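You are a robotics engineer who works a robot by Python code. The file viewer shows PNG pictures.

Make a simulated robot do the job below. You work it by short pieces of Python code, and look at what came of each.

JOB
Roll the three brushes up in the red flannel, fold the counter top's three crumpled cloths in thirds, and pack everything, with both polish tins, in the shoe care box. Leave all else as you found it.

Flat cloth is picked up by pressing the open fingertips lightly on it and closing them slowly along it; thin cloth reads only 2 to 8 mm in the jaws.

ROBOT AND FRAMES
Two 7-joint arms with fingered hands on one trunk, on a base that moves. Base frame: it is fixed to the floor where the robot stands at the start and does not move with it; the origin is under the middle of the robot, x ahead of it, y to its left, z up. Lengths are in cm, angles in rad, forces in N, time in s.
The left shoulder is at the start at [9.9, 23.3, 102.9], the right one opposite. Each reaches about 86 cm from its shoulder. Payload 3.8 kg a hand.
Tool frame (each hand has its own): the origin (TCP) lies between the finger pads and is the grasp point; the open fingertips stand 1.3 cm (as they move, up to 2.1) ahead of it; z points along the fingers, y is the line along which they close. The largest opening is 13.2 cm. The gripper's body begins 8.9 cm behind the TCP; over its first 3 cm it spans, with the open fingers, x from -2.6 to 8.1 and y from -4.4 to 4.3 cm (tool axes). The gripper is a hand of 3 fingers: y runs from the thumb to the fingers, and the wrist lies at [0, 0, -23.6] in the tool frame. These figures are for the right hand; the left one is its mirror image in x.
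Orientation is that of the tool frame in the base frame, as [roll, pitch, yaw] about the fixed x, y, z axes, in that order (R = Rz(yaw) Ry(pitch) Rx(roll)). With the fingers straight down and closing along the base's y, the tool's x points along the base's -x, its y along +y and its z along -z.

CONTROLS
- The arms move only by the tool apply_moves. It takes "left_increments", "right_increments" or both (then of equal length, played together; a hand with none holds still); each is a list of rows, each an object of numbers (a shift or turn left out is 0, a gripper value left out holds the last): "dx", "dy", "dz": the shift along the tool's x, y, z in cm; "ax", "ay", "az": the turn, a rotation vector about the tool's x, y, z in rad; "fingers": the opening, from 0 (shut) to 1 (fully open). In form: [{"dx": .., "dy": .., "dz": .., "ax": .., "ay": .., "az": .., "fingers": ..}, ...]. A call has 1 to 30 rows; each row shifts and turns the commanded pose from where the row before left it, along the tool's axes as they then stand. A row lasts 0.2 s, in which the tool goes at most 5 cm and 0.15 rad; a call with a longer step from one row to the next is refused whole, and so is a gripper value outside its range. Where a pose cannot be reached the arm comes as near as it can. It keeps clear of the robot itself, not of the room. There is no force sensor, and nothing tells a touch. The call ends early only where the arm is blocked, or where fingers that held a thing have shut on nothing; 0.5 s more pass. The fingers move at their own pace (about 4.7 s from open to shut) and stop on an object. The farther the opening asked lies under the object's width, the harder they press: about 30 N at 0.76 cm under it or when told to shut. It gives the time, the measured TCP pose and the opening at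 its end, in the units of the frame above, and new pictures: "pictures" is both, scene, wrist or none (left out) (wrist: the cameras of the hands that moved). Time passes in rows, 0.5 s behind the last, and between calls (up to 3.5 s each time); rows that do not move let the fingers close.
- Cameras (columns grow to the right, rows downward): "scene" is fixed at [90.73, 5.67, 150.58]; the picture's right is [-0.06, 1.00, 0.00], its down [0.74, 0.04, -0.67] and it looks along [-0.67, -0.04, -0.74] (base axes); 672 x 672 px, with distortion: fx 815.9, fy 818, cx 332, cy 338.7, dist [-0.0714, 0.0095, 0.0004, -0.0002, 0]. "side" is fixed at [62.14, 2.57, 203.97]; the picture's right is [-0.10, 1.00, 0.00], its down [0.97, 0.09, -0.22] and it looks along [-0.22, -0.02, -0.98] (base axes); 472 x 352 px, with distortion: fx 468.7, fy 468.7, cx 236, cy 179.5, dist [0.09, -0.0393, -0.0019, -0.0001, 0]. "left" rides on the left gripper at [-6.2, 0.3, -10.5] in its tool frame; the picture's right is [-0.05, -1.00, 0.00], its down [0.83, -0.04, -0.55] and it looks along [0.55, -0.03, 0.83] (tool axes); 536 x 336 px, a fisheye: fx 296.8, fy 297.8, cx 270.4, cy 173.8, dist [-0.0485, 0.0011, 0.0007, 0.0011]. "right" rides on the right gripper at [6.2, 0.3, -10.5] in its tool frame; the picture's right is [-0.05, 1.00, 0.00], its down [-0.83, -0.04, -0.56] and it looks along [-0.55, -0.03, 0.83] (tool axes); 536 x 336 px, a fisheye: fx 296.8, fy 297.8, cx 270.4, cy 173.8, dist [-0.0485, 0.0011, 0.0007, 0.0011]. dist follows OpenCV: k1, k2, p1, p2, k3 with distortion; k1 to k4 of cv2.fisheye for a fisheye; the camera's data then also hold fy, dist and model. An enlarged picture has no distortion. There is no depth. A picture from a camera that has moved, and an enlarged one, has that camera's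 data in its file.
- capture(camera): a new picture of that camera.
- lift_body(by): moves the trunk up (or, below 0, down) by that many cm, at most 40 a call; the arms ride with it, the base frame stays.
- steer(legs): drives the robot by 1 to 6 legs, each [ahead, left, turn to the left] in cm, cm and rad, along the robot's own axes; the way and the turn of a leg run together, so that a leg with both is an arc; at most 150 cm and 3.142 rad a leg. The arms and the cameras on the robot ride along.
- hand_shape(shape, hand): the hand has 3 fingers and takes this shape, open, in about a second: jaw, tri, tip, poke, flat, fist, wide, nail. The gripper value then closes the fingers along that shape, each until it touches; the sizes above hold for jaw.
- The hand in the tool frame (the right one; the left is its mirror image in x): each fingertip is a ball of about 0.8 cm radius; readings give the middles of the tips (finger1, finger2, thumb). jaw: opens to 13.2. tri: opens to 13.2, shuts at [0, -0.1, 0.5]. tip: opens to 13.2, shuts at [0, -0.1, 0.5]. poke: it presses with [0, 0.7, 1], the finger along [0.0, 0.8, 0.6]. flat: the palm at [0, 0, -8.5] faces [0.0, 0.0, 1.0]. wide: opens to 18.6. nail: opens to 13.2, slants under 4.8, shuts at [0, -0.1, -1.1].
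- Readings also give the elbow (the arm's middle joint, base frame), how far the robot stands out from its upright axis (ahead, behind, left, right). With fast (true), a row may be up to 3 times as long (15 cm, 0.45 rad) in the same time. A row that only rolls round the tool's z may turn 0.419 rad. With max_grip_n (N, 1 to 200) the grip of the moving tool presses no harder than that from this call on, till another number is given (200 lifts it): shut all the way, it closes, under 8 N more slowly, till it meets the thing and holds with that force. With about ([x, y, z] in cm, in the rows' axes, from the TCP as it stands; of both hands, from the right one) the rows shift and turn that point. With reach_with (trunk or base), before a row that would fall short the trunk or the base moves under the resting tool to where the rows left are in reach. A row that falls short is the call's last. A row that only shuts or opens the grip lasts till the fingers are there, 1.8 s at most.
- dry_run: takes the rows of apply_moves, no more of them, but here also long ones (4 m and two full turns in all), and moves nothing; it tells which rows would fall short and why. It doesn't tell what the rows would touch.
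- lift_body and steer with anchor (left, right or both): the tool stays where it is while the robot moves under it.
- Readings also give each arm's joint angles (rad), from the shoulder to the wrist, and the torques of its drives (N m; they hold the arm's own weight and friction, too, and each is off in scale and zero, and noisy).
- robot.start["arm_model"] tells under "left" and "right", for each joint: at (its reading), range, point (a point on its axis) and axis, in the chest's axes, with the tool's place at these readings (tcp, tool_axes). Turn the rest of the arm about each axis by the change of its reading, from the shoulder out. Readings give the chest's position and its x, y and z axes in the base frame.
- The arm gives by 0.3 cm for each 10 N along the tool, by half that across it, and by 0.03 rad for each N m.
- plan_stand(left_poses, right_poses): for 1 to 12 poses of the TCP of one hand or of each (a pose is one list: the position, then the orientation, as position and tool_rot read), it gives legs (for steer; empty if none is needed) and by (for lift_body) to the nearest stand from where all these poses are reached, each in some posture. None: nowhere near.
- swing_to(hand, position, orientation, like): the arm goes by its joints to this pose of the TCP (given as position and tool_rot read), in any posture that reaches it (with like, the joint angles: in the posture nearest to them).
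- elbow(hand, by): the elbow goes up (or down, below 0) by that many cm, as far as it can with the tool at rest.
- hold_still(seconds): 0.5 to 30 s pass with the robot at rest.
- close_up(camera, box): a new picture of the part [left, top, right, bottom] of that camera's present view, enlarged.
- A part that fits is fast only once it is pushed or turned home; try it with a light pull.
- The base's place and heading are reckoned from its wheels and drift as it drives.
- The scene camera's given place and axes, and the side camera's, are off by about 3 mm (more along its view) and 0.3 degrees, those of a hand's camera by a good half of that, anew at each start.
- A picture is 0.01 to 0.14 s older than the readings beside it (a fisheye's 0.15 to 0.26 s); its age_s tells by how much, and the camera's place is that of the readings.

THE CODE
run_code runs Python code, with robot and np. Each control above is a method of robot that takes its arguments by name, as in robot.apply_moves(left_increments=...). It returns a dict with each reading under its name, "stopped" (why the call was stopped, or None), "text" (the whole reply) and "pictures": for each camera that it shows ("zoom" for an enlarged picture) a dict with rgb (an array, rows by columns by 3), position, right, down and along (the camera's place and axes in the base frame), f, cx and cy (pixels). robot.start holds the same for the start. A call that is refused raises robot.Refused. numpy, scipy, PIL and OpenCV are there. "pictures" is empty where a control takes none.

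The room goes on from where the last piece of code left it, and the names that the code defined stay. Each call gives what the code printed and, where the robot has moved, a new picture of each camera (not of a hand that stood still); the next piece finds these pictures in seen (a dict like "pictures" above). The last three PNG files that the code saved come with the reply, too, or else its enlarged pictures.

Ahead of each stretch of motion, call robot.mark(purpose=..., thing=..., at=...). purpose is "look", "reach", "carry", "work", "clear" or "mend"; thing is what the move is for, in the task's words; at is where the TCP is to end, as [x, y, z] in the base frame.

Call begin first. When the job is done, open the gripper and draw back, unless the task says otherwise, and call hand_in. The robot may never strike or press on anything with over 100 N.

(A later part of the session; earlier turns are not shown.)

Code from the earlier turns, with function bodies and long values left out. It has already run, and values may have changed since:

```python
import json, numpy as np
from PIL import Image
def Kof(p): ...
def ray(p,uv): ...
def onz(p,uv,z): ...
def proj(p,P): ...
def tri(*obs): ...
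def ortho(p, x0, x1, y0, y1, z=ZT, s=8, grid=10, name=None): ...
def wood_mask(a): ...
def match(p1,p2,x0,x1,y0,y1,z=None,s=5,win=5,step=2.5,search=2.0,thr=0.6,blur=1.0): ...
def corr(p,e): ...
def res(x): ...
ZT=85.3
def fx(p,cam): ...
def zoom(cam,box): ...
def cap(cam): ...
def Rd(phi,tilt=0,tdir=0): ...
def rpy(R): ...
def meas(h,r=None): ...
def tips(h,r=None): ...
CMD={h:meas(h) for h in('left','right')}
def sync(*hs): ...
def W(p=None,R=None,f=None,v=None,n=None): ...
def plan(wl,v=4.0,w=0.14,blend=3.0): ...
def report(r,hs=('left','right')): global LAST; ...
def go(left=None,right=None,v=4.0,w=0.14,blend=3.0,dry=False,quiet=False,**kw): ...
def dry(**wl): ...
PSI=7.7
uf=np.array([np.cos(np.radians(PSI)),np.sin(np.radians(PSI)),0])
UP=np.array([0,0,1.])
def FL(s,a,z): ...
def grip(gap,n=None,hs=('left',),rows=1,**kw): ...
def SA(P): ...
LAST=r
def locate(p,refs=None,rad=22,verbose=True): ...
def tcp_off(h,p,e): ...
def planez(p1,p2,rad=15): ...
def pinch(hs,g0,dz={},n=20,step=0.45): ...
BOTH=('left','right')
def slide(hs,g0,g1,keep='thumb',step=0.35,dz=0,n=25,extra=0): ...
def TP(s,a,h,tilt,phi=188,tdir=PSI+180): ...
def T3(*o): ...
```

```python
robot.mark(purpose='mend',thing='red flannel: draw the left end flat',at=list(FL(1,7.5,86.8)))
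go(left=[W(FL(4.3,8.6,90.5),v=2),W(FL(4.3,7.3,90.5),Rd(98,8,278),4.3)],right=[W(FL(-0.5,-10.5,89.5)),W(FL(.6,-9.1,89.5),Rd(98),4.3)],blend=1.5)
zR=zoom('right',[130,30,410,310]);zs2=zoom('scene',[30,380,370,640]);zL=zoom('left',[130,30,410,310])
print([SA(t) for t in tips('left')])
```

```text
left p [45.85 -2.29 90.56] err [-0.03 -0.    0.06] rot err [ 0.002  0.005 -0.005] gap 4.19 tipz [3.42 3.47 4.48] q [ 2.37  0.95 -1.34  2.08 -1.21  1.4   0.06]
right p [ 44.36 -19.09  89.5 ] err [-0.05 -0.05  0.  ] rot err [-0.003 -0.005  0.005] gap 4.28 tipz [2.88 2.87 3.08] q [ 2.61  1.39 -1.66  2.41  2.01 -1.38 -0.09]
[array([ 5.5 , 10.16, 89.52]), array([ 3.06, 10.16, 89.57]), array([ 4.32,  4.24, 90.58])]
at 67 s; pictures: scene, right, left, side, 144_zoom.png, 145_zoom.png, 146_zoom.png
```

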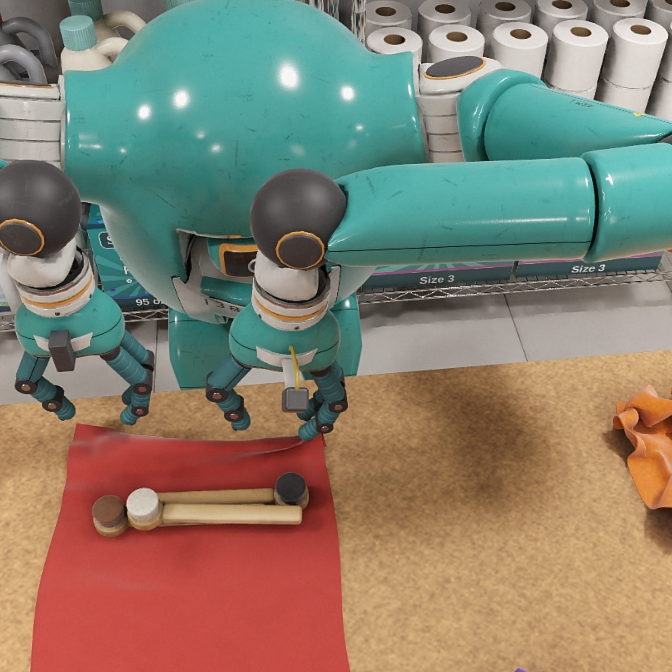

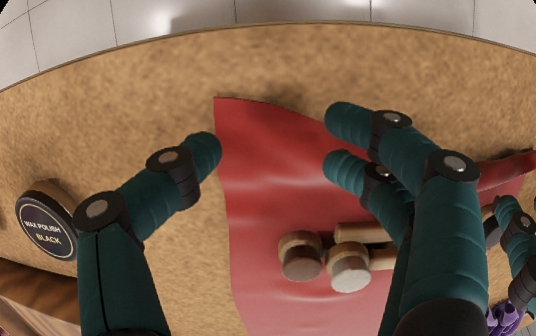

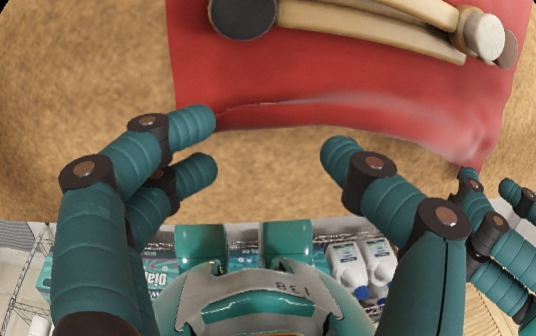

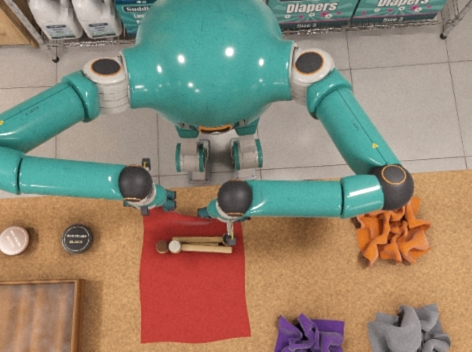

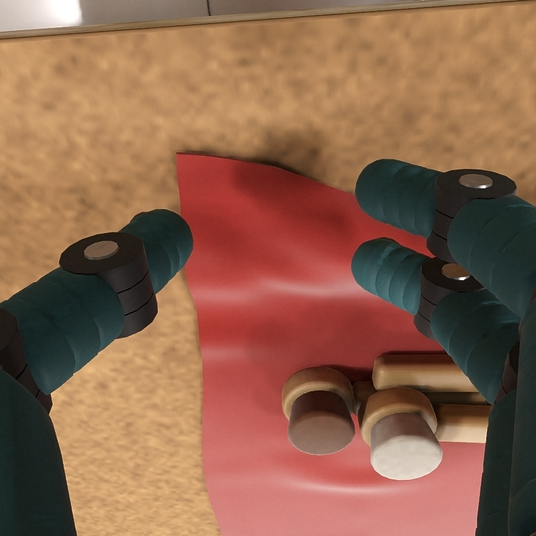

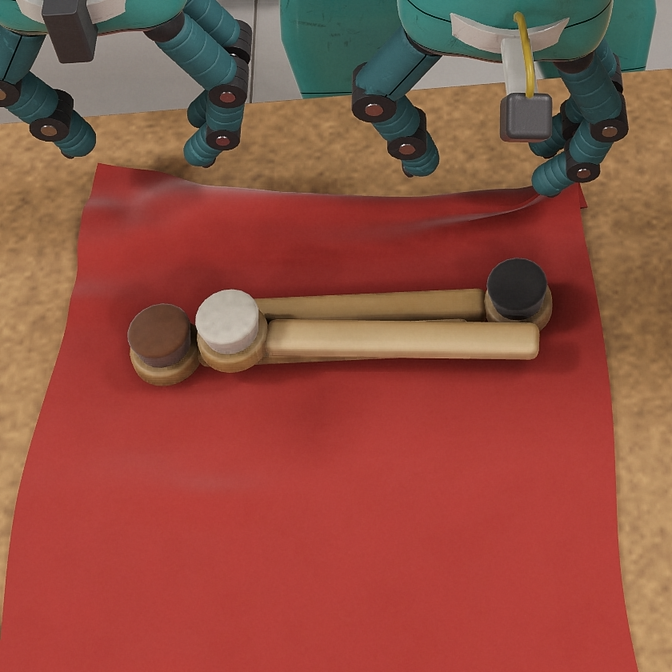

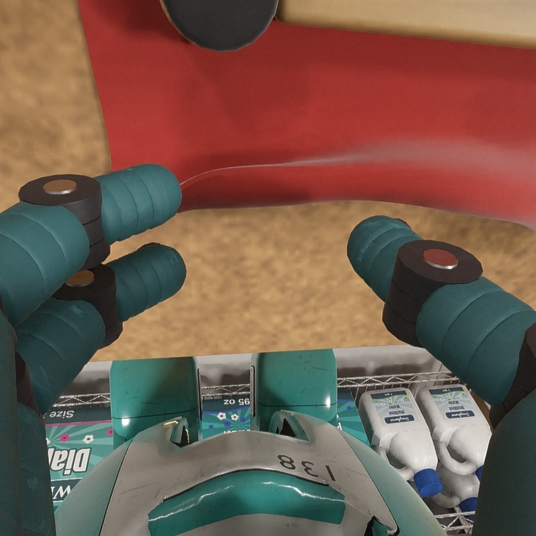

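```python
for h in (0.1,1.0): print(h,[SA(onz(zL,uv,ZT+h)) for uv in((220,209),(300,203),(350,200),(430,207),(520,222))])
for h in (1.0,2.0): print(h,[SA(onz(zL,uv,ZT+h)) for uv in((220,168),(300,163),(350,157),(430,152))])
print('R',[SA(onz(zR,uv,ZT+.1)) for uv in((177,152),(260,164),(300,174),(350,191),(184,240))])
zd=zoom('side',[135,190,255,270]);ortho(zd,36,60,-26,8,z=ZT+.6,s=30,grid=2,name='a.png')
```

```text
0.1 [array([ 3.02,  8.28, 85.4 ]), array([ 3.23,  5.32, 85.4 ]), array([ 3.33,  3.41, 85.4 ]), array([ 3.01,  0.12, 85.4 ]), array([ 2.29, -4.01, 85.4 ])]
1.0 [array([ 3.45,  8.32, 86.3 ]), array([ 3.65,  5.54, 86.3 ]), array([ 3.75,  3.74, 86.3 ]), array([ 3.45,  0.64, 86.3 ]), array([ 2.77, -3.25, 86.3 ])]
1.0 [array([ 4.92,  8.32, 86.3 ]), array([ 5.1 ,  5.67, 86.3 ]), array([ 5.32,  3.98, 86.3 ]), array([ 5.51,  1.19, 86.3 ])]
2.0 [array([ 5.31,  8.36, 87.3 ]), array([ 5.48,  5.9 , 87.3 ]), array([ 5.68,  4.33, 87.3 ]), array([ 5.86,  1.73, 87.3 ])]
R [array([ -0.87, -12.1 ,  85.4 ]), array([-0.37, -9.47, 85.4 ]), array([ 2.00e-02, -8.17e+00,  8.54e+01]), array([ 0.69, -6.49, 85.4 ]), array([  2.35, -12.34,  85.4 ])]
at 67 s; pictures: a.png
```

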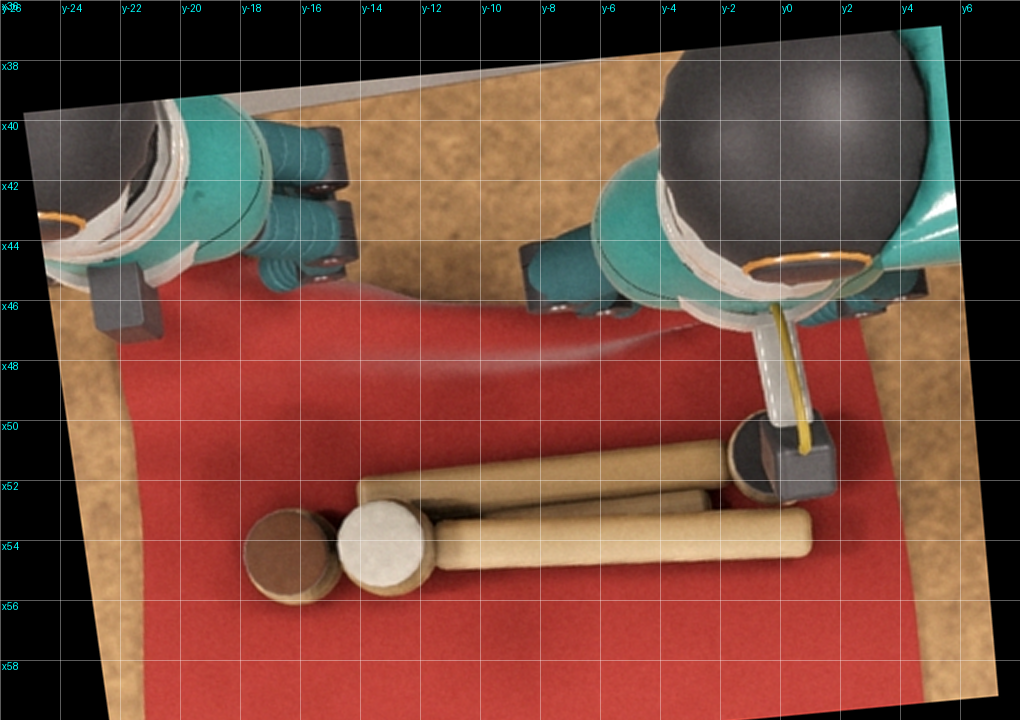

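```python
def TH(h,s,a,hh,R,which=2):
    """pose that puts the thumb's middle at (s,a) and hh over the counter"""
    t=np.array(LAST[h+'_fingertips']);t=t[2] if which==2 else t[:2].mean(0)
    return FL(s,a,ZT+hh)-R@t
R=Rd(98,9,98)
go(left=[W(TH('left',1.6,4.6,3.2,R),R,v=1.5),W(TH('left',2.6,4.6,2.1,R),v=1),W(TH('left',4.9,4.6,1.4,R),v=1),W(TH('left',4.9,4.6,0.8,R),v=.5)],blend=.4)
zL=zoom('left',[130,30,410,310]);zR=zoom('right',[396,90,536,230])
```

```text
left p [46.27 -2.1  87.24] err [-0.11 -0.12  0.27] rot err [ 0.001  0.    -0.003] gap 4.19 tipz [0.98 1.02 0.28] q [ 2.42  0.74 -1.48  1.94 -1.23  1.57  0.11]
at 69 s; pictures: scene, left, side, 150_zoom.png, 151_zoom.png
```

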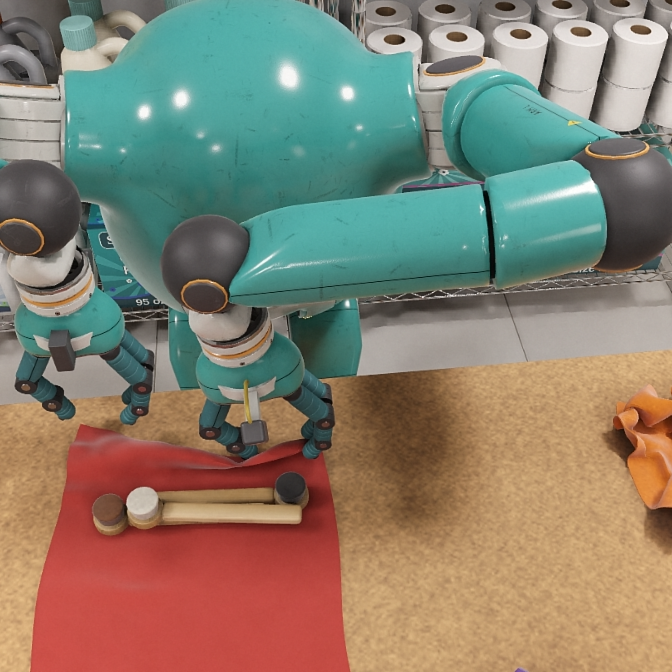

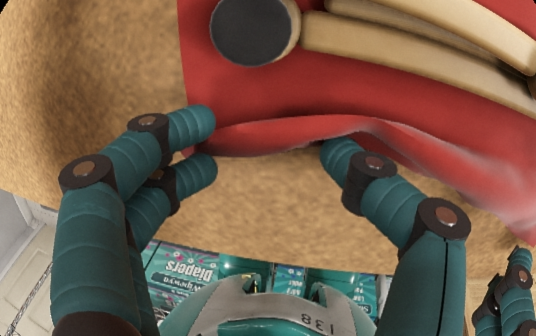

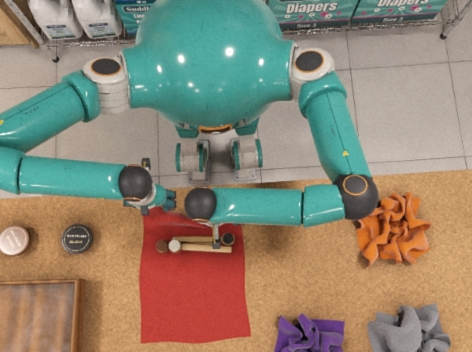

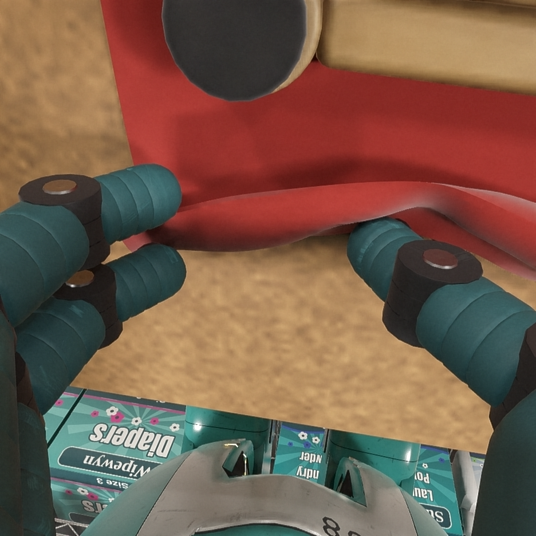

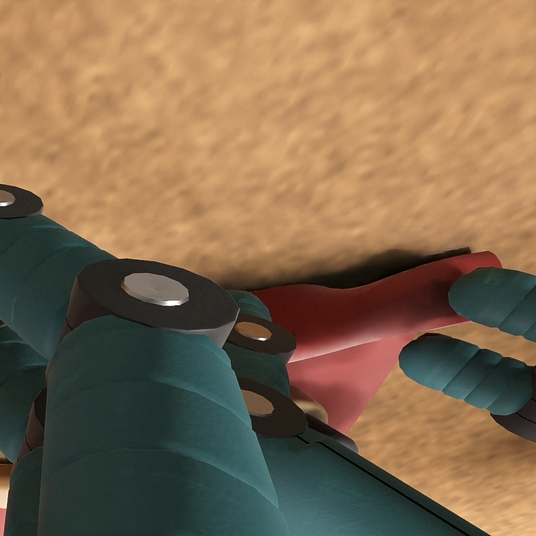

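```python
a=zoom('left',[290,100,400,210])
go(left=[W(TH('left',0.2,5.3,0.75,R),v=1)])
zL=zoom('left',[130,30,410,310]);zs2=zoom('scene',[30,380,370,640])
```

```text
left p [41.85 -1.94 87.19] err [ 0.19 -0.08  0.28] rot err [-0.001 -0.005  0.002] gap 4.31 tipz [0.92 0.95 0.22] q [ 2.44  0.75 -1.45  2.09 -1.2   1.55  0.26]
at 71 s; pictures: scene, left, side, 153_zoom.png, 155_zoom.png, 156_zoom.png
```

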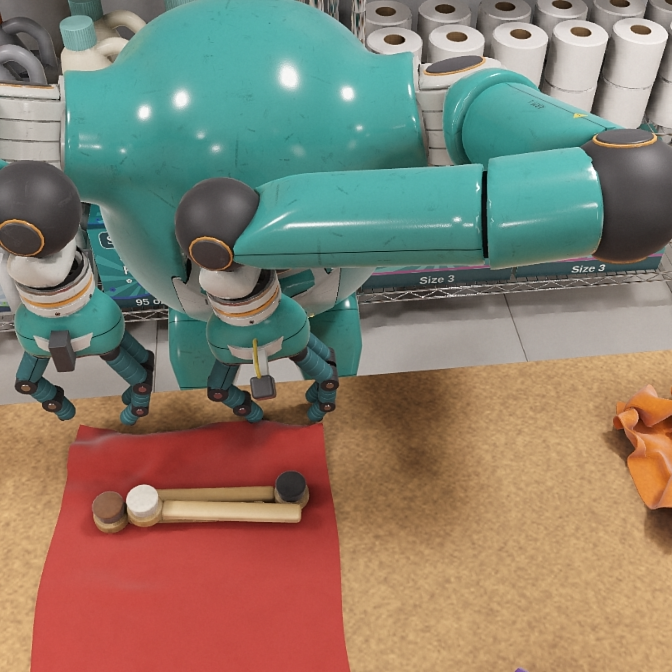

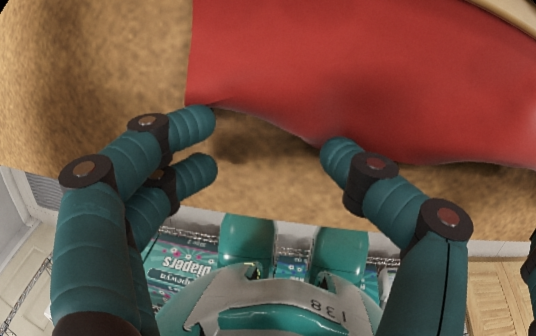

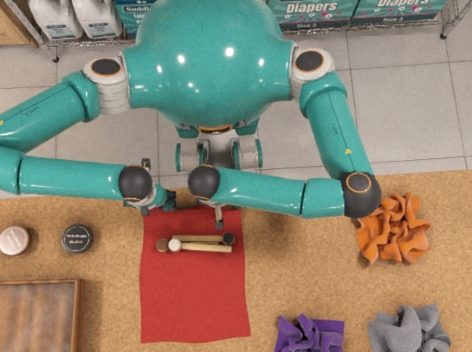

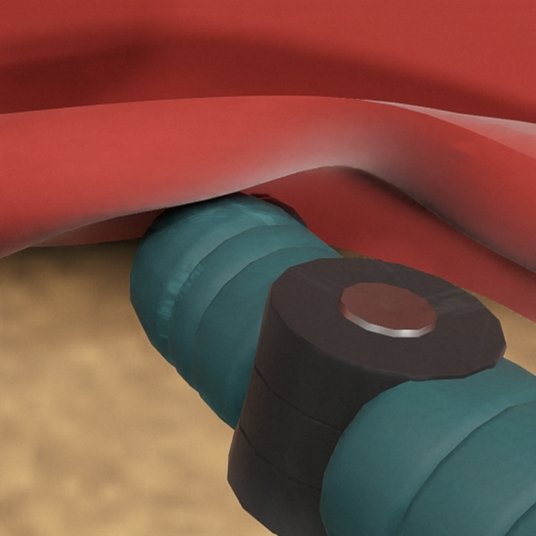

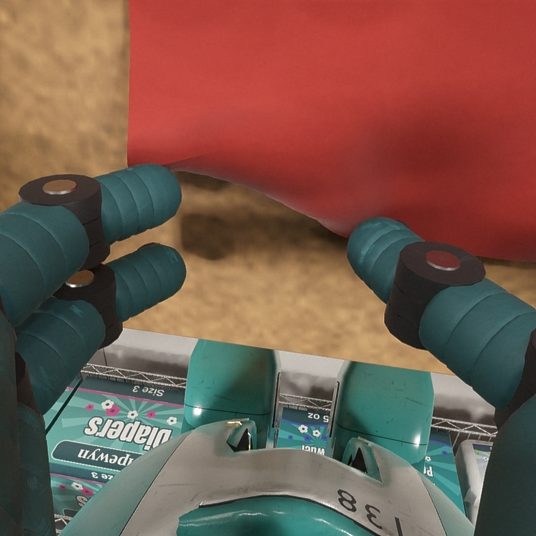

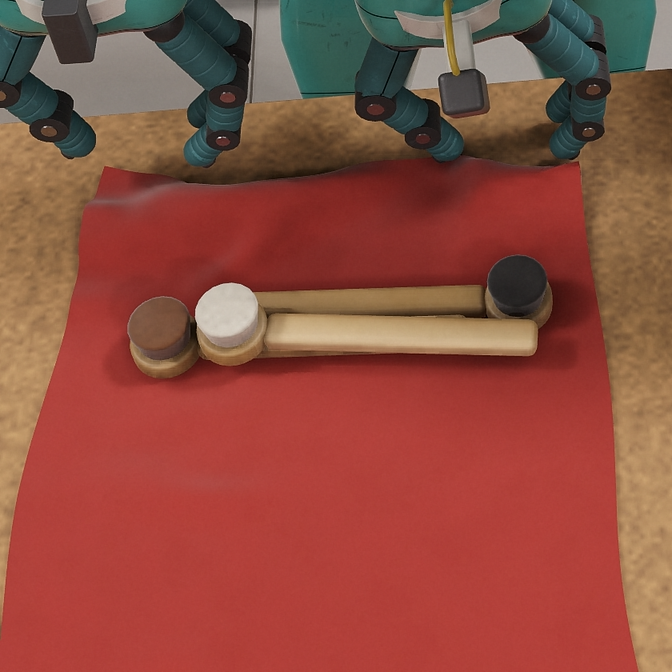

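```python
print('L',[SA(onz(zL,uv,ZT+.5)) for uv in((128,166),(190,172),(260,195),(330,230))])
Rc=cap('right');zR=zoom('right',[130,30,410,310])
ortho(zR,38,56,-26,-8,z=ZT+.1,s=30,grid=2,name='a.png')
print(FL(0.5,-11.4,0),FL(1.4,-5.9,0))
```

```text
L [array([ 1.69, 12.45, 85.8 ]), array([ 1.72, 10.66, 85.8 ]), array([ 1.29,  8.67, 85.8 ]), array([ 0.49,  6.62, 85.8 ])]
[ 44.62293411 -21.33021538   0.        ] [ 44.77789497 -15.75922022   0.        ]
at 71 s; pictures: a.png
```

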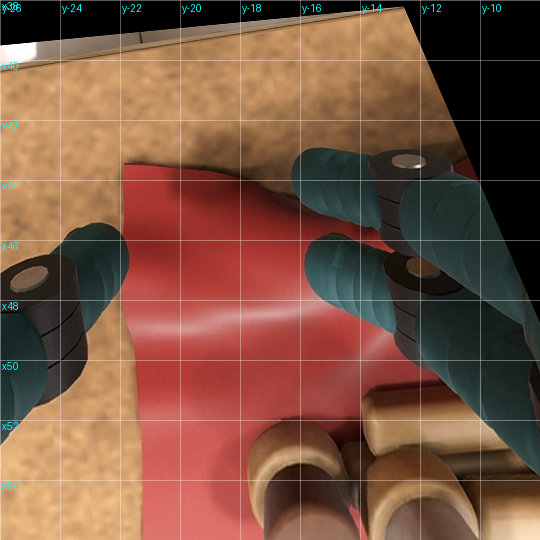

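```python
ZC={'left':86.76,'right':86.63}
def span_pose(th,fi,z):
    th,fi=np.array(th,float),np.array(fi,float);d=fi-th;c=(th+fi)/2;c[2]=z
    return c,Rd(np.degrees(np.arctan2(d[1],d[0])))
def close_on(hs,keep,n=25,dz=-0.08,extra=4):
    a={};N=0
    for h in hs: N=max(N,int(np.ceil((LAST[h+'_finger_gap']/2+0.4)/0.28)))
    for h in hs:
        sg={'thumb':-1,'fingers':1,None:0}[keep[h]];p,R=CMD[h];tot=sg*(LAST[h+'_finger_gap']/2+0.4)
        d=np.array([0,tot/N,0])+R.T@(dz/N*UP)
        a[h+'_increments']=[dict(dx=float(d[0]),dy=float(d[1]),dz=float(d[2]),fingers=0) for i in range(N)]+[{}]*extra
        CMD[h]=(p+N*R@d,R)
    r=robot.apply_moves(max_grip_n=n,**a);report(r,hs)
    if r['stopped']: sync()
    for h in hs: print(h,r[h+'_fingertips'])
    return r
pL,RL=span_pose(FL(1.3,5.9,0),FL(2.95,11.65,0),ZC['left']-.25);pR,RR=span_pose(FL(.5,-11.4,0),FL(1.45,-5.5,0),ZC['right']-.25)
robot.mark(purpose='reach',thing='red flannel, near edge',at=list(pL))
go(left=[W(CMD['left'][0]+1.5*UP,v=1.5),W(pL+2*UP,RL),W(pL,v=.8)],right=[W(),W(pR+2*UP,RR),W(pR)],blend=1)
close_on(BOTH,{'left':'thumb','right':'fingers'})
zR=zoom('right',[150,50,390,290]);zs2=zoom('scene',[30,380,370,640]);zL=zoom('left',[150,50,390,290])
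```

```text
left p [43.43 -1.18 86.86] err [-0.1  -0.06  0.35] rot err [ 0.006 -0.003 -0.004] gap 4.28 tipz [0.34 0.18 0.35] q [ 2.34  0.87 -1.38  2.14 -1.28  1.48 -0.1 ]
right p [ 44.61 -18.36  86.59] err [-0.09 -0.02  0.21] rot err [ 0.    -0.007  0.008] gap 4.34 tipz [-0.02  0.02 -0.04] q [ 2.55  1.34 -1.7   2.42  1.92 -1.32  0.11]
left p [43.15 -3.62 86.59] err [-0.01  0.01  0.16] rot err [ 0.002  0.004 -0.004] gap 0.09 tipz [0.39 0.07 0.51] q [ 2.36  0.8  -1.4   2.1  -1.27  1.45 -0.06]
right p [ 44.64 -15.81  86.26] err [-0.12 -0.04 -0.04] rot err [-0.006 -0.003  0.008] gap 0.9 tipz [0.04 0.16 0.08] q [ 2.56  1.24 -1.71  2.38  1.92 -1.29  0.16]
left [[-1.2, 1.92, 0.1], [1.12, -0.14, 0.42], [-0.01, 0.27, -0.02]]
right [[1.17, -0.96, 0.12], [-1.17, -0.8, 0.01], [-0.02, -1.93, 0.09]]
at 75 s; pictures: scene, right, left, side, 162_zoom.png, 163_zoom.png, 164_zoom.png
```

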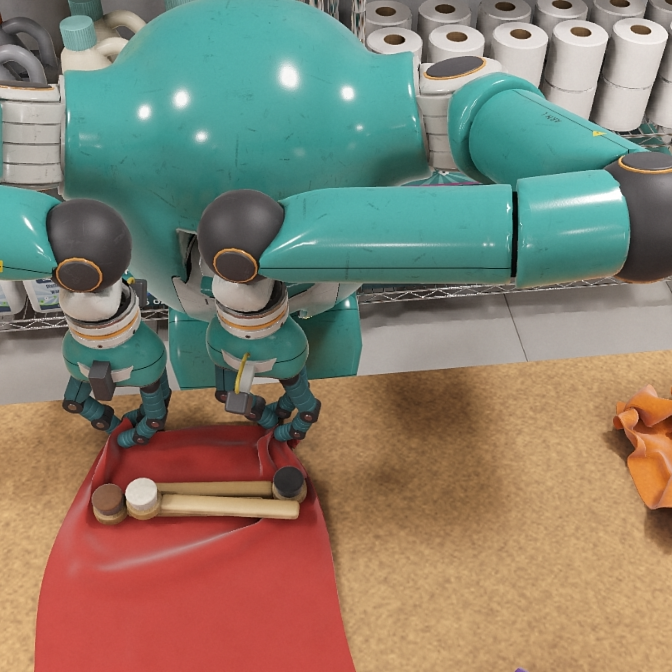

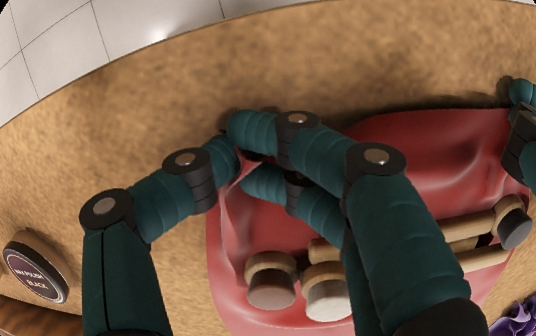

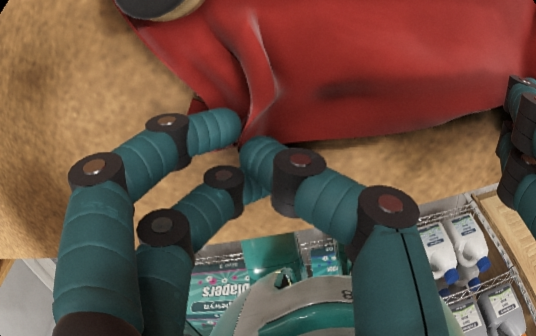

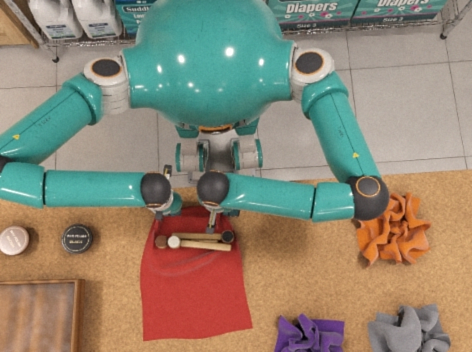

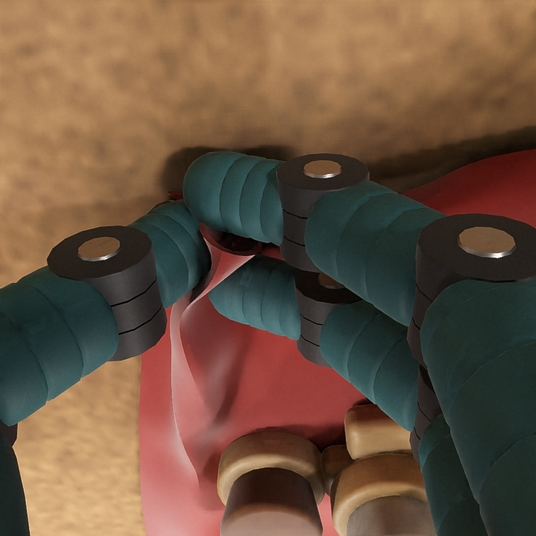

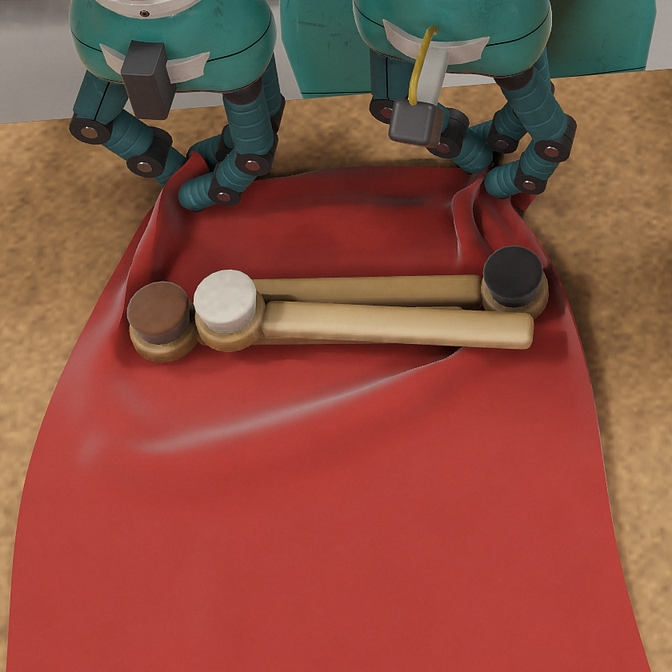

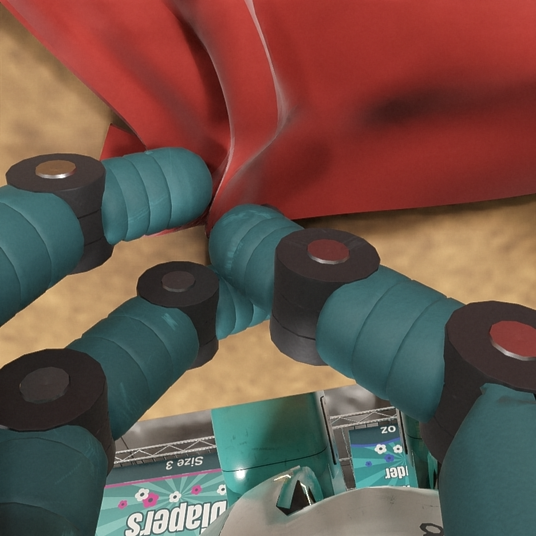

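```python
robot.mark(purpose='work',thing='red flannel, near edge',at=list(CMD['left'][0]+2.3*UP))
pl,pr=CMD['left'][0],CMD['right'][0]
go(left=[W(pl+.25*UP,n=2),W(n=3),W(pl+2.3*UP+.5*uf,v=1)],right=[W(pr+.1*UP),W(),W(pr+2.3*UP+.5*uf)],blend=0)
for h in CMD: print(h,LAST[h+'_fingertips'])
zR=zoom('right',[150,50,390,290]);zs2=zoom('scene',[30,380,370,640]);zL=zoom('left',[150,50,390,290])
```

```text
left p [43.55 -3.54 88.7 ] err [-0.11  0.03 -0.03] rot err [ 0.002  0.005 -0.002] gap 0.0 tipz [2.39 2.12 2.64] q [ 2.39  0.81 -1.37  2.08 -1.23  1.49 -0.09]
right p [ 45.17 -15.72  88.55] err [-0.09 -0.01 -0.05] rot err [-0.004 -0.002  0.006] gap 0.81 tipz [2.38 2.45 2.37] q [ 2.59  1.25 -1.68  2.34  1.99 -1.34  0.12]
left [[-1.15, 1.77, 0.21], [1.17, -0.03, 0.49], [0.04, 0.43, -0.04]]
right [[1.28, -0.9, 0.07], [-1.17, -0.8, 0.01], [-0.02, -1.93, 0.09]]
at 78 s; pictures: scene, right, left, side, 167_zoom.png, 168_zoom.png, 169_zoom.png
```

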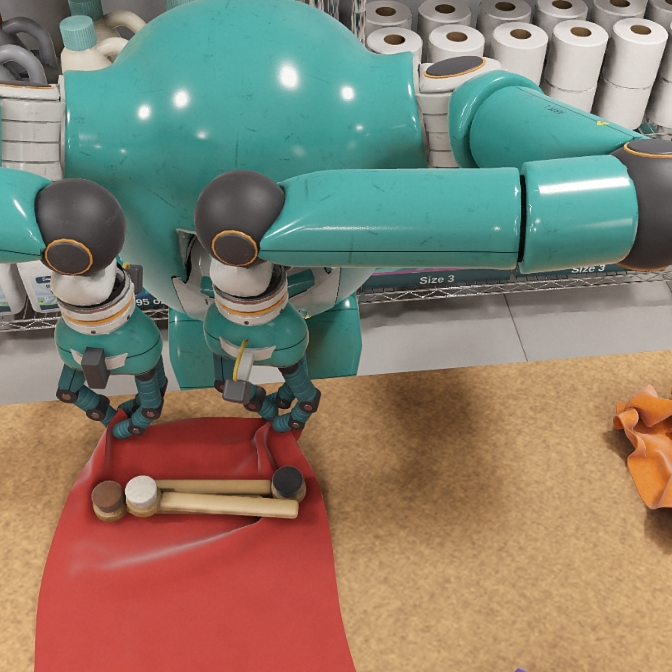

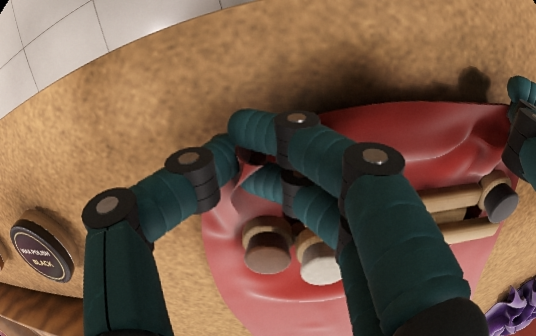

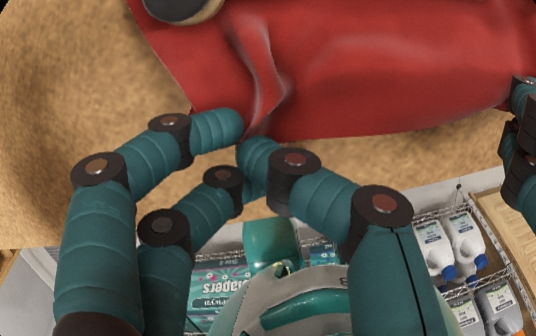

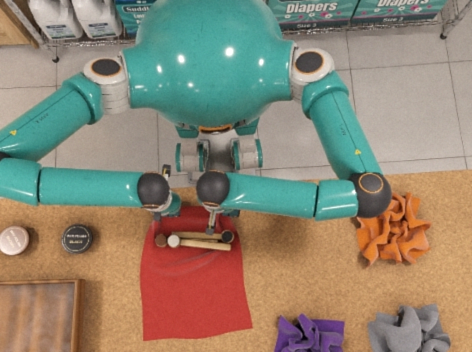

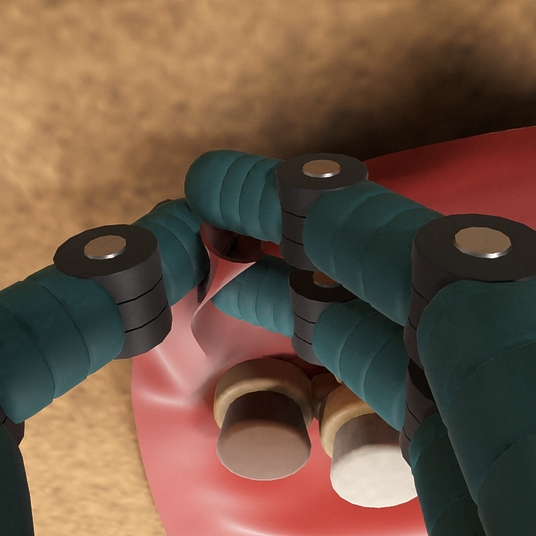

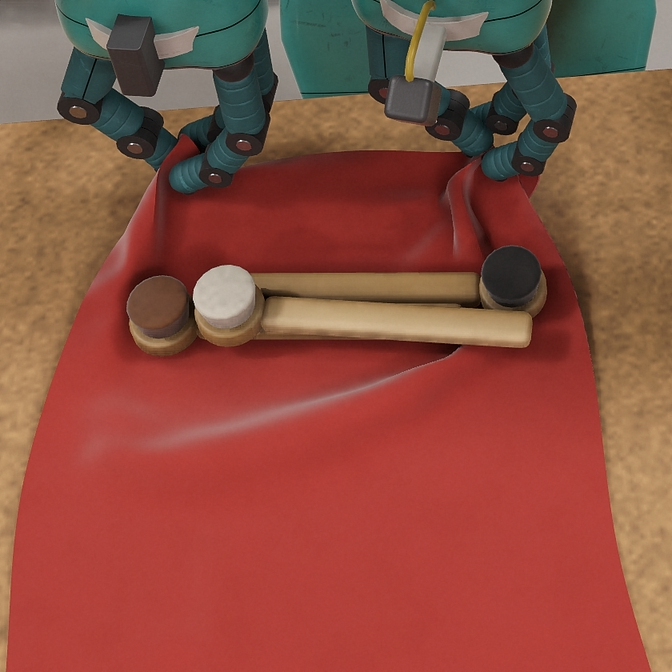

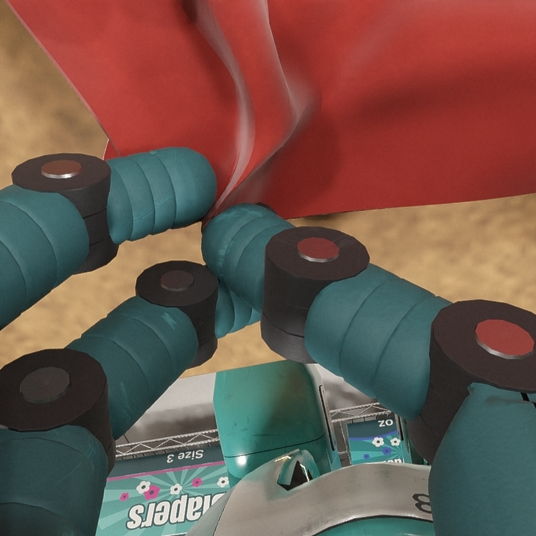

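```python
print('heads',SA(onz(zs2,(158,304),87.85)),SA(onz(zs2,(224,289),88.85)),SA(onz(zs2,(510,270),87.85)),'white end',SA(onz(zs2,(530,322),87.45)),'black handle near',SA(onz(zs2,(262,272),86.4)),SA(onz(zs2,(470,272),86.4)))
for h in CMD: print(h,[SA(t) for t in tips(h)])
zd=zoom('side',[135,190,260,352]);ortho(zd,36,82,-28,12,z=ZT+.3,s=20,grid=2,name='a.png')
```

```text
heads [ 9.76 -7.82 87.85] [ 9.84 -4.64 88.85] [ 9.22  8.35 87.85] white end [11.82  9.14 87.45] black handle near [ 7.45 -3.45 86.4 ] [ 8.24  6.43 86.4 ]
left [array([ 3.42,  7.76, 88.49]), array([ 0.69,  6.67, 88.22]), array([ 1.9 ,  6.8 , 88.74])]
right [array([ 0.39, -6.61, 88.48]), array([ 2.83, -6.88, 88.55]), array([ 1.52, -7.82, 88.47])]
at 78 s; pictures: a.png
```

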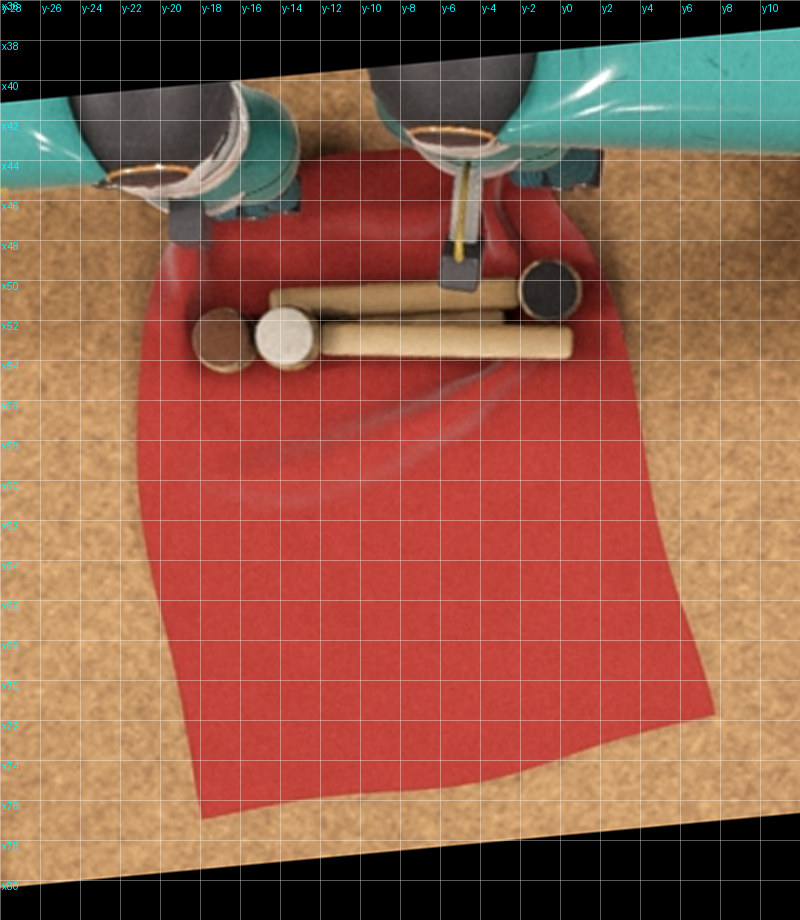

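```python
def WP(s,a,h,phi,tilt=0,tdir=PSI+180,**k): return W(FL(s,a,ZT+h),Rd(phi,tilt,tdir),**k)
robot.mark(purpose='work',thing='red flannel: near edge over the brushes',at=list(FL(14,6.4,88)))
Lw=[WP(4.3,6.4,5.5,85,8),WP(7.5,6.4,6.2,88,20),WP(10.4,6.4,5.4,90,32),WP(12.2,6.4,4.4,90,38)]
Rw=[WP(4.3,-6.0,6.0,90,8),WP(7.8,-6.0,7.0,92,20),WP(10.8,-6.0,6.0,94,32),WP(12.4,-6.0,4.8,95,38)]
go(left=Lw,right=Rw,v=1.3,w=.1,blend=1.5)
for h in CMD: print(h,LAST[h+'_fingertips'])
zR=zoom('right',[130,30,410,310]);zd=zoom('side',[135,205,260,290]);zL=zoom('left',[130,30,410,310])
```

```text
left p [53.82 -2.1  89.96] err [-0.01  0.02  0.26] rot err [ 0.006  0.007 -0.001] gap 0.0 tipz [2.93 4.2  3.88] q [ 2.26  0.55 -1.47  1.02 -0.79  1.94 -0.65]
right p [ 55.65 -14.37  90.01] err [-0.04  0.01 -0.09] rot err [-0.003 -0.005  0.005] gap 0.81 tipz [4.63 3.1  3.78] q [ 2.34  0.91 -1.7   1.32  2.43 -1.87 -0.63]
left [[-1.21, 1.73, 0.07], [1.17, -0.03, 0.49], [0.04, 0.43, -0.04]]
right [[1.17, -0.95, 0.04], [-1.23, -0.74, 0.11], [-0.07, -1.79, 0.18]]
at 80 s; pictures: scene, right, left, side, 173_zoom.png, 174_zoom.png, 175_zoom.png
```

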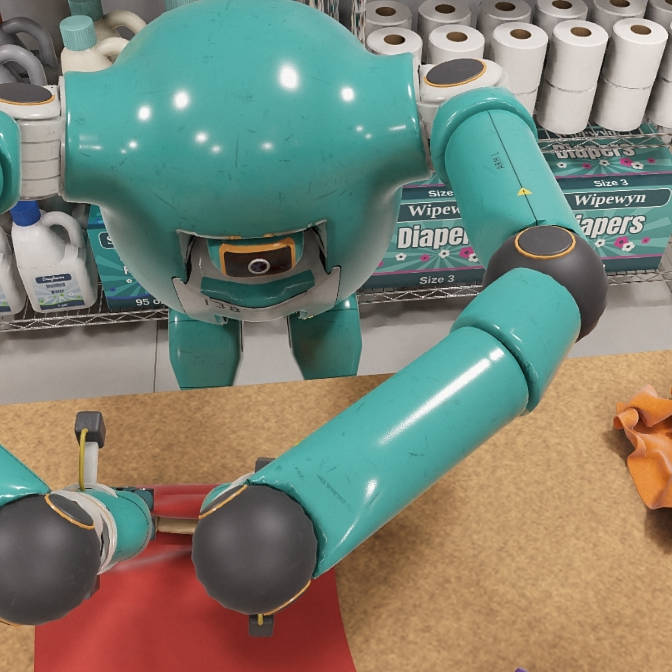

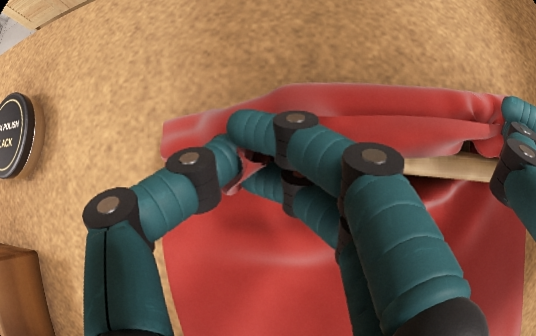

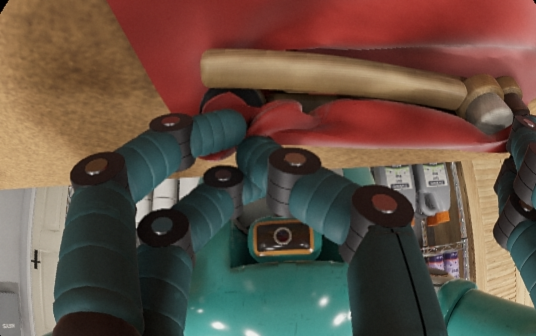

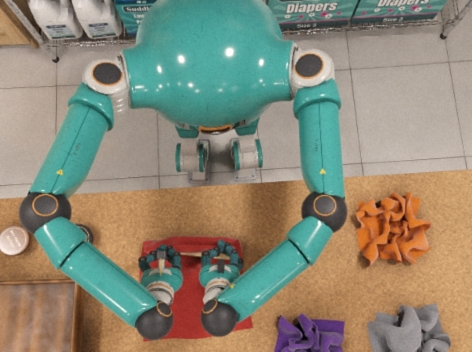

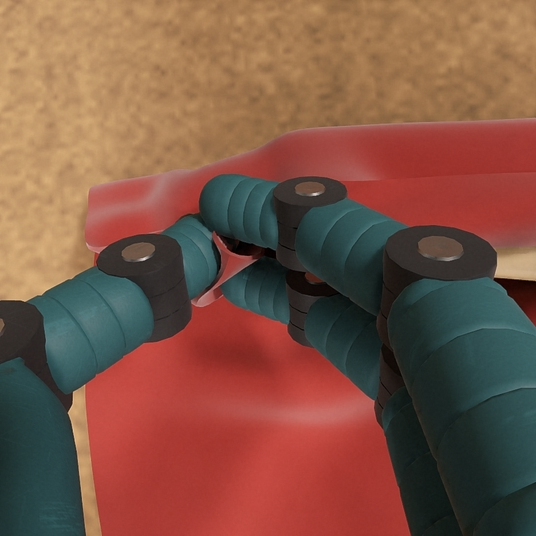

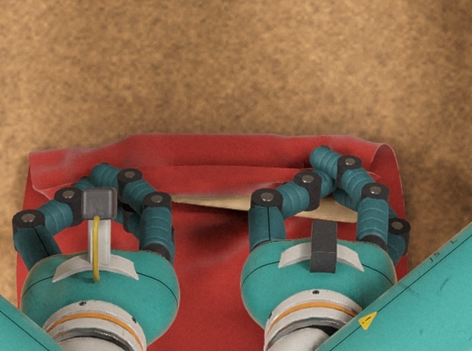

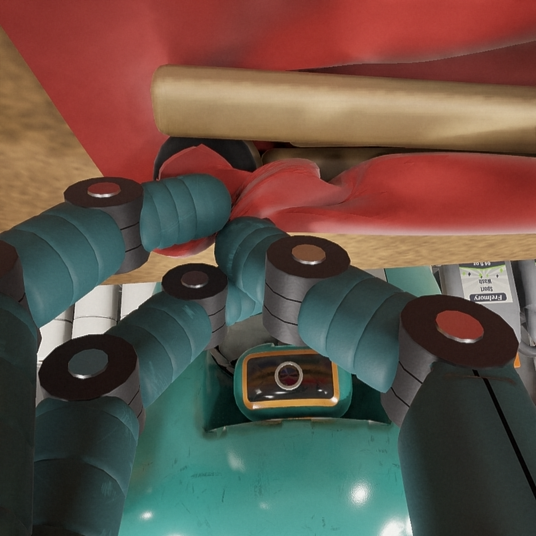

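```python
a=zoom('right',[370,40,536,206]);b=zoom('left',[380,40,536,196]);c=zoom('side',[165,228,245,275])
Image.fromarray(a['rgb']).resize((804,804),Image.LANCZOS).save('a.png');Image.fromarray(b['rgb']).resize((804,804),Image.LANCZOS).save('b.png');Image.fromarray(c['rgb']).resize((944,702),Image.LANCZOS).save('c.png')
for h in CMD: print(h,[SA(t) for t in tips(h)],LAST[h+'_joint torques'])
print('white end',SA(onz(zL,(152,100),87.4)),'mid',SA(onz(zL,(500,115),87.4)))
print('edge line',SA(onz(zR,(450,174),88.3)),'lead',SA(onz(zR,(500,246),87.8)),'near',SA(onz(zR,(450,122),86.5)))
```

```text
left [array([13.27,  7.98, 89.03]), array([10.97,  6.55, 90.3 ]), array([12.23,  6.86, 89.98])] [10.61, 4.56, 0.62, 0.17, -0.04, 0.06, -0.12]
right [array([11.38, -6.88, 90.73]), array([13.24, -6.78, 89.2 ]), array([12.25, -7.77, 89.88])] [15.67, 3.92, 8.35, -2.29, 0.33, -0.55, 0.14]
white end [15.25  8.59 87.4 ] mid [13.72  0.49 87.4 ]
edge line [10.18 -0.62 88.3 ] lead [12.38  0.81 87.8 ] near [ 7.93  0.18 86.5 ]
at 80 s; pictures: a.png, b.png, c.png
```

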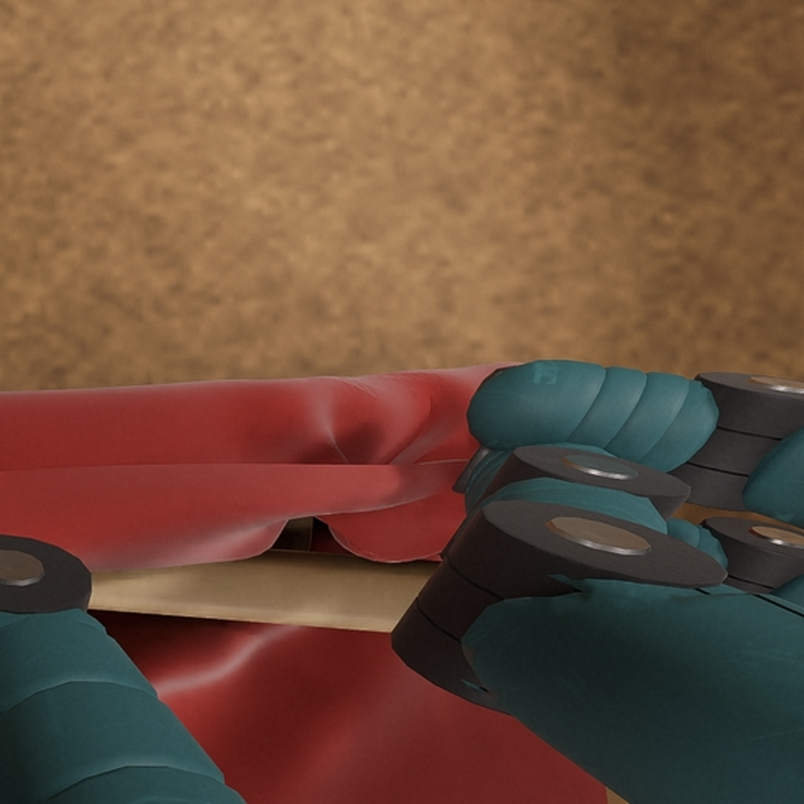

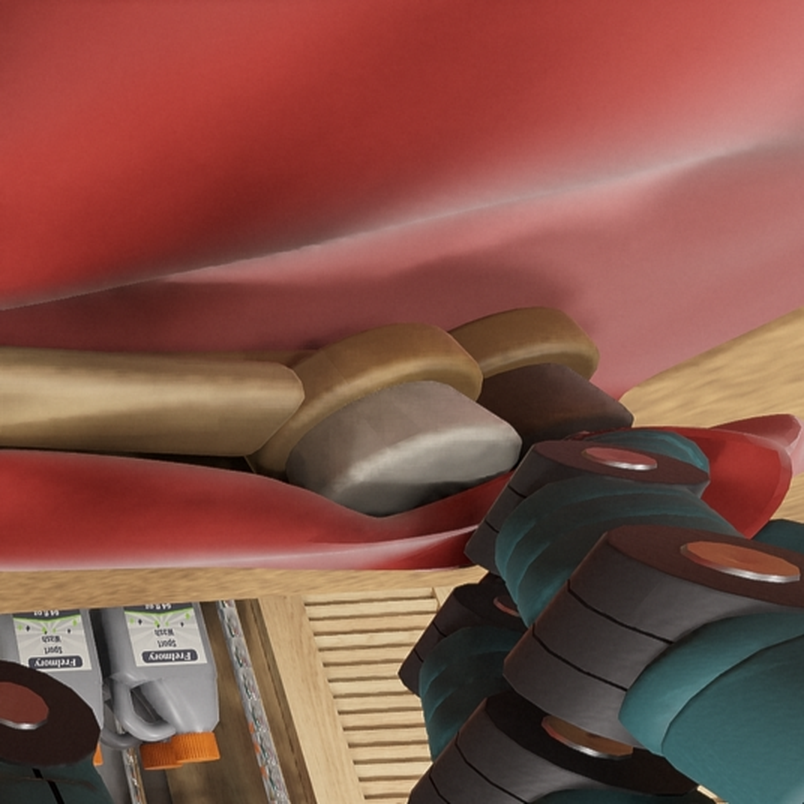

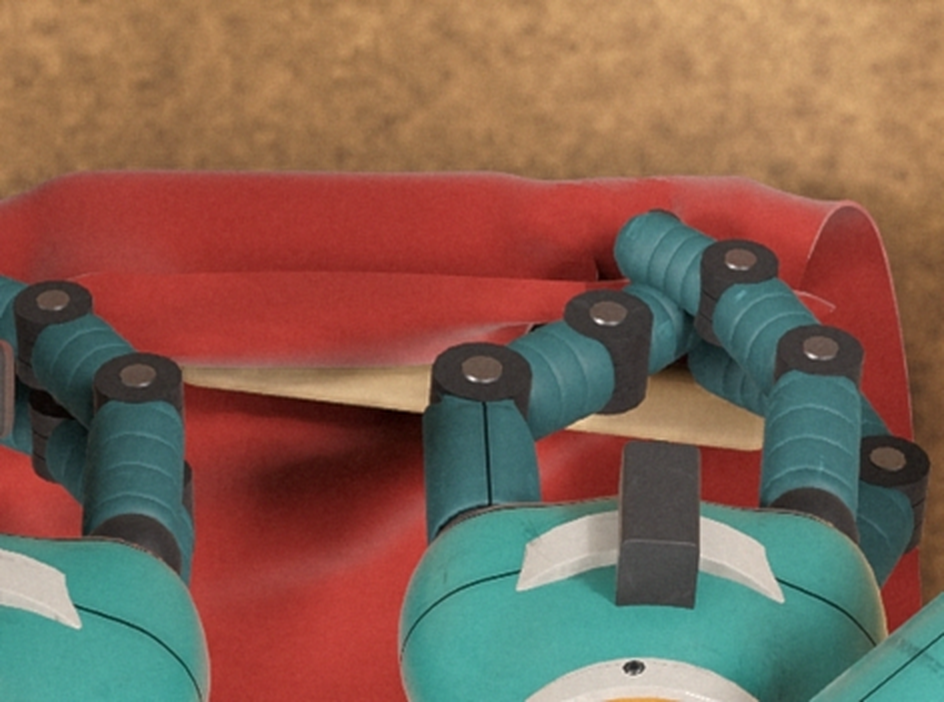

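```python
go(left=[WP(12.7,6.7,4.8,90,38)],right=[WP(13.6,-6.3,3.4,95,38)],v=1)
robot.mark(purpose='clear',thing='red flannel',at=list(FL(12,8,95)))
grip(2.4,hs=BOTH)
go(left=[WP(14.5,7.0,7.5,90,34),WP(12,13,10,140,0)],right=[WP(15,-6.5,6.8,95,34),WP(12,-12,10,140,0)],v=3)
zs2=zoom('scene',[30,380,370,640]);zd=zoom('side',[135,205,260,290])
```

```text
left p [54.2  -1.89 90.11] err [-0.09 -0.13  0.01] rot err [0.002 0.007 0.   ] gap 0.0 tipz [2.99 4.35 4.03] q [ 2.27  0.55 -1.49  1.   -0.78  1.95 -0.68]
right p [ 56.83 -14.41  88.77] err [-0.09  0.11  0.07] rot err [ 0.    -0.004  0.004] gap 0.81 tipz [3.38 1.85 2.54] q [ 2.31  0.89 -1.7   1.26  2.4  -1.87 -0.67]
left p [54.2  -1.7  90.07] err [-0.09  0.06 -0.03] rot err [ 0.005  0.004 -0.   ] gap 2.51 tipz [2.66 4.13 3.88] q [ 2.27  0.55 -1.49  1.   -0.78  1.94 -0.67]
right p [ 56.85 -14.5   88.62] err [-0.07  0.02 -0.08] rot err [-0.003 -0.006  0.005] gap 2.26 tipz [2.82 1.41 2.37] q [ 2.31  0.89 -1.7   1.26  2.4  -1.87 -0.67]
left p [52.72  4.43 95.31] err [-0.03  0.04  0.01] rot err [-0.001  0.003  0.002] gap 2.51 tipz [8.68 8.72 8.82] q [ 2.62  1.   -1.64  1.79 -1.04  1.5   0.43]
right p [ 56.08 -20.33  95.24] err [-0.02  0.05 -0.06] rot err [-0.005 -0.003  0.009] gap 2.54 tipz [8.62 8.63 8.8 ] q [ 2.46  1.35 -1.48  1.94  2.   -1.64 -1.18]
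at 85 s; pictures: scene, right, left, side, 183_zoom.png, 184_zoom.png
```

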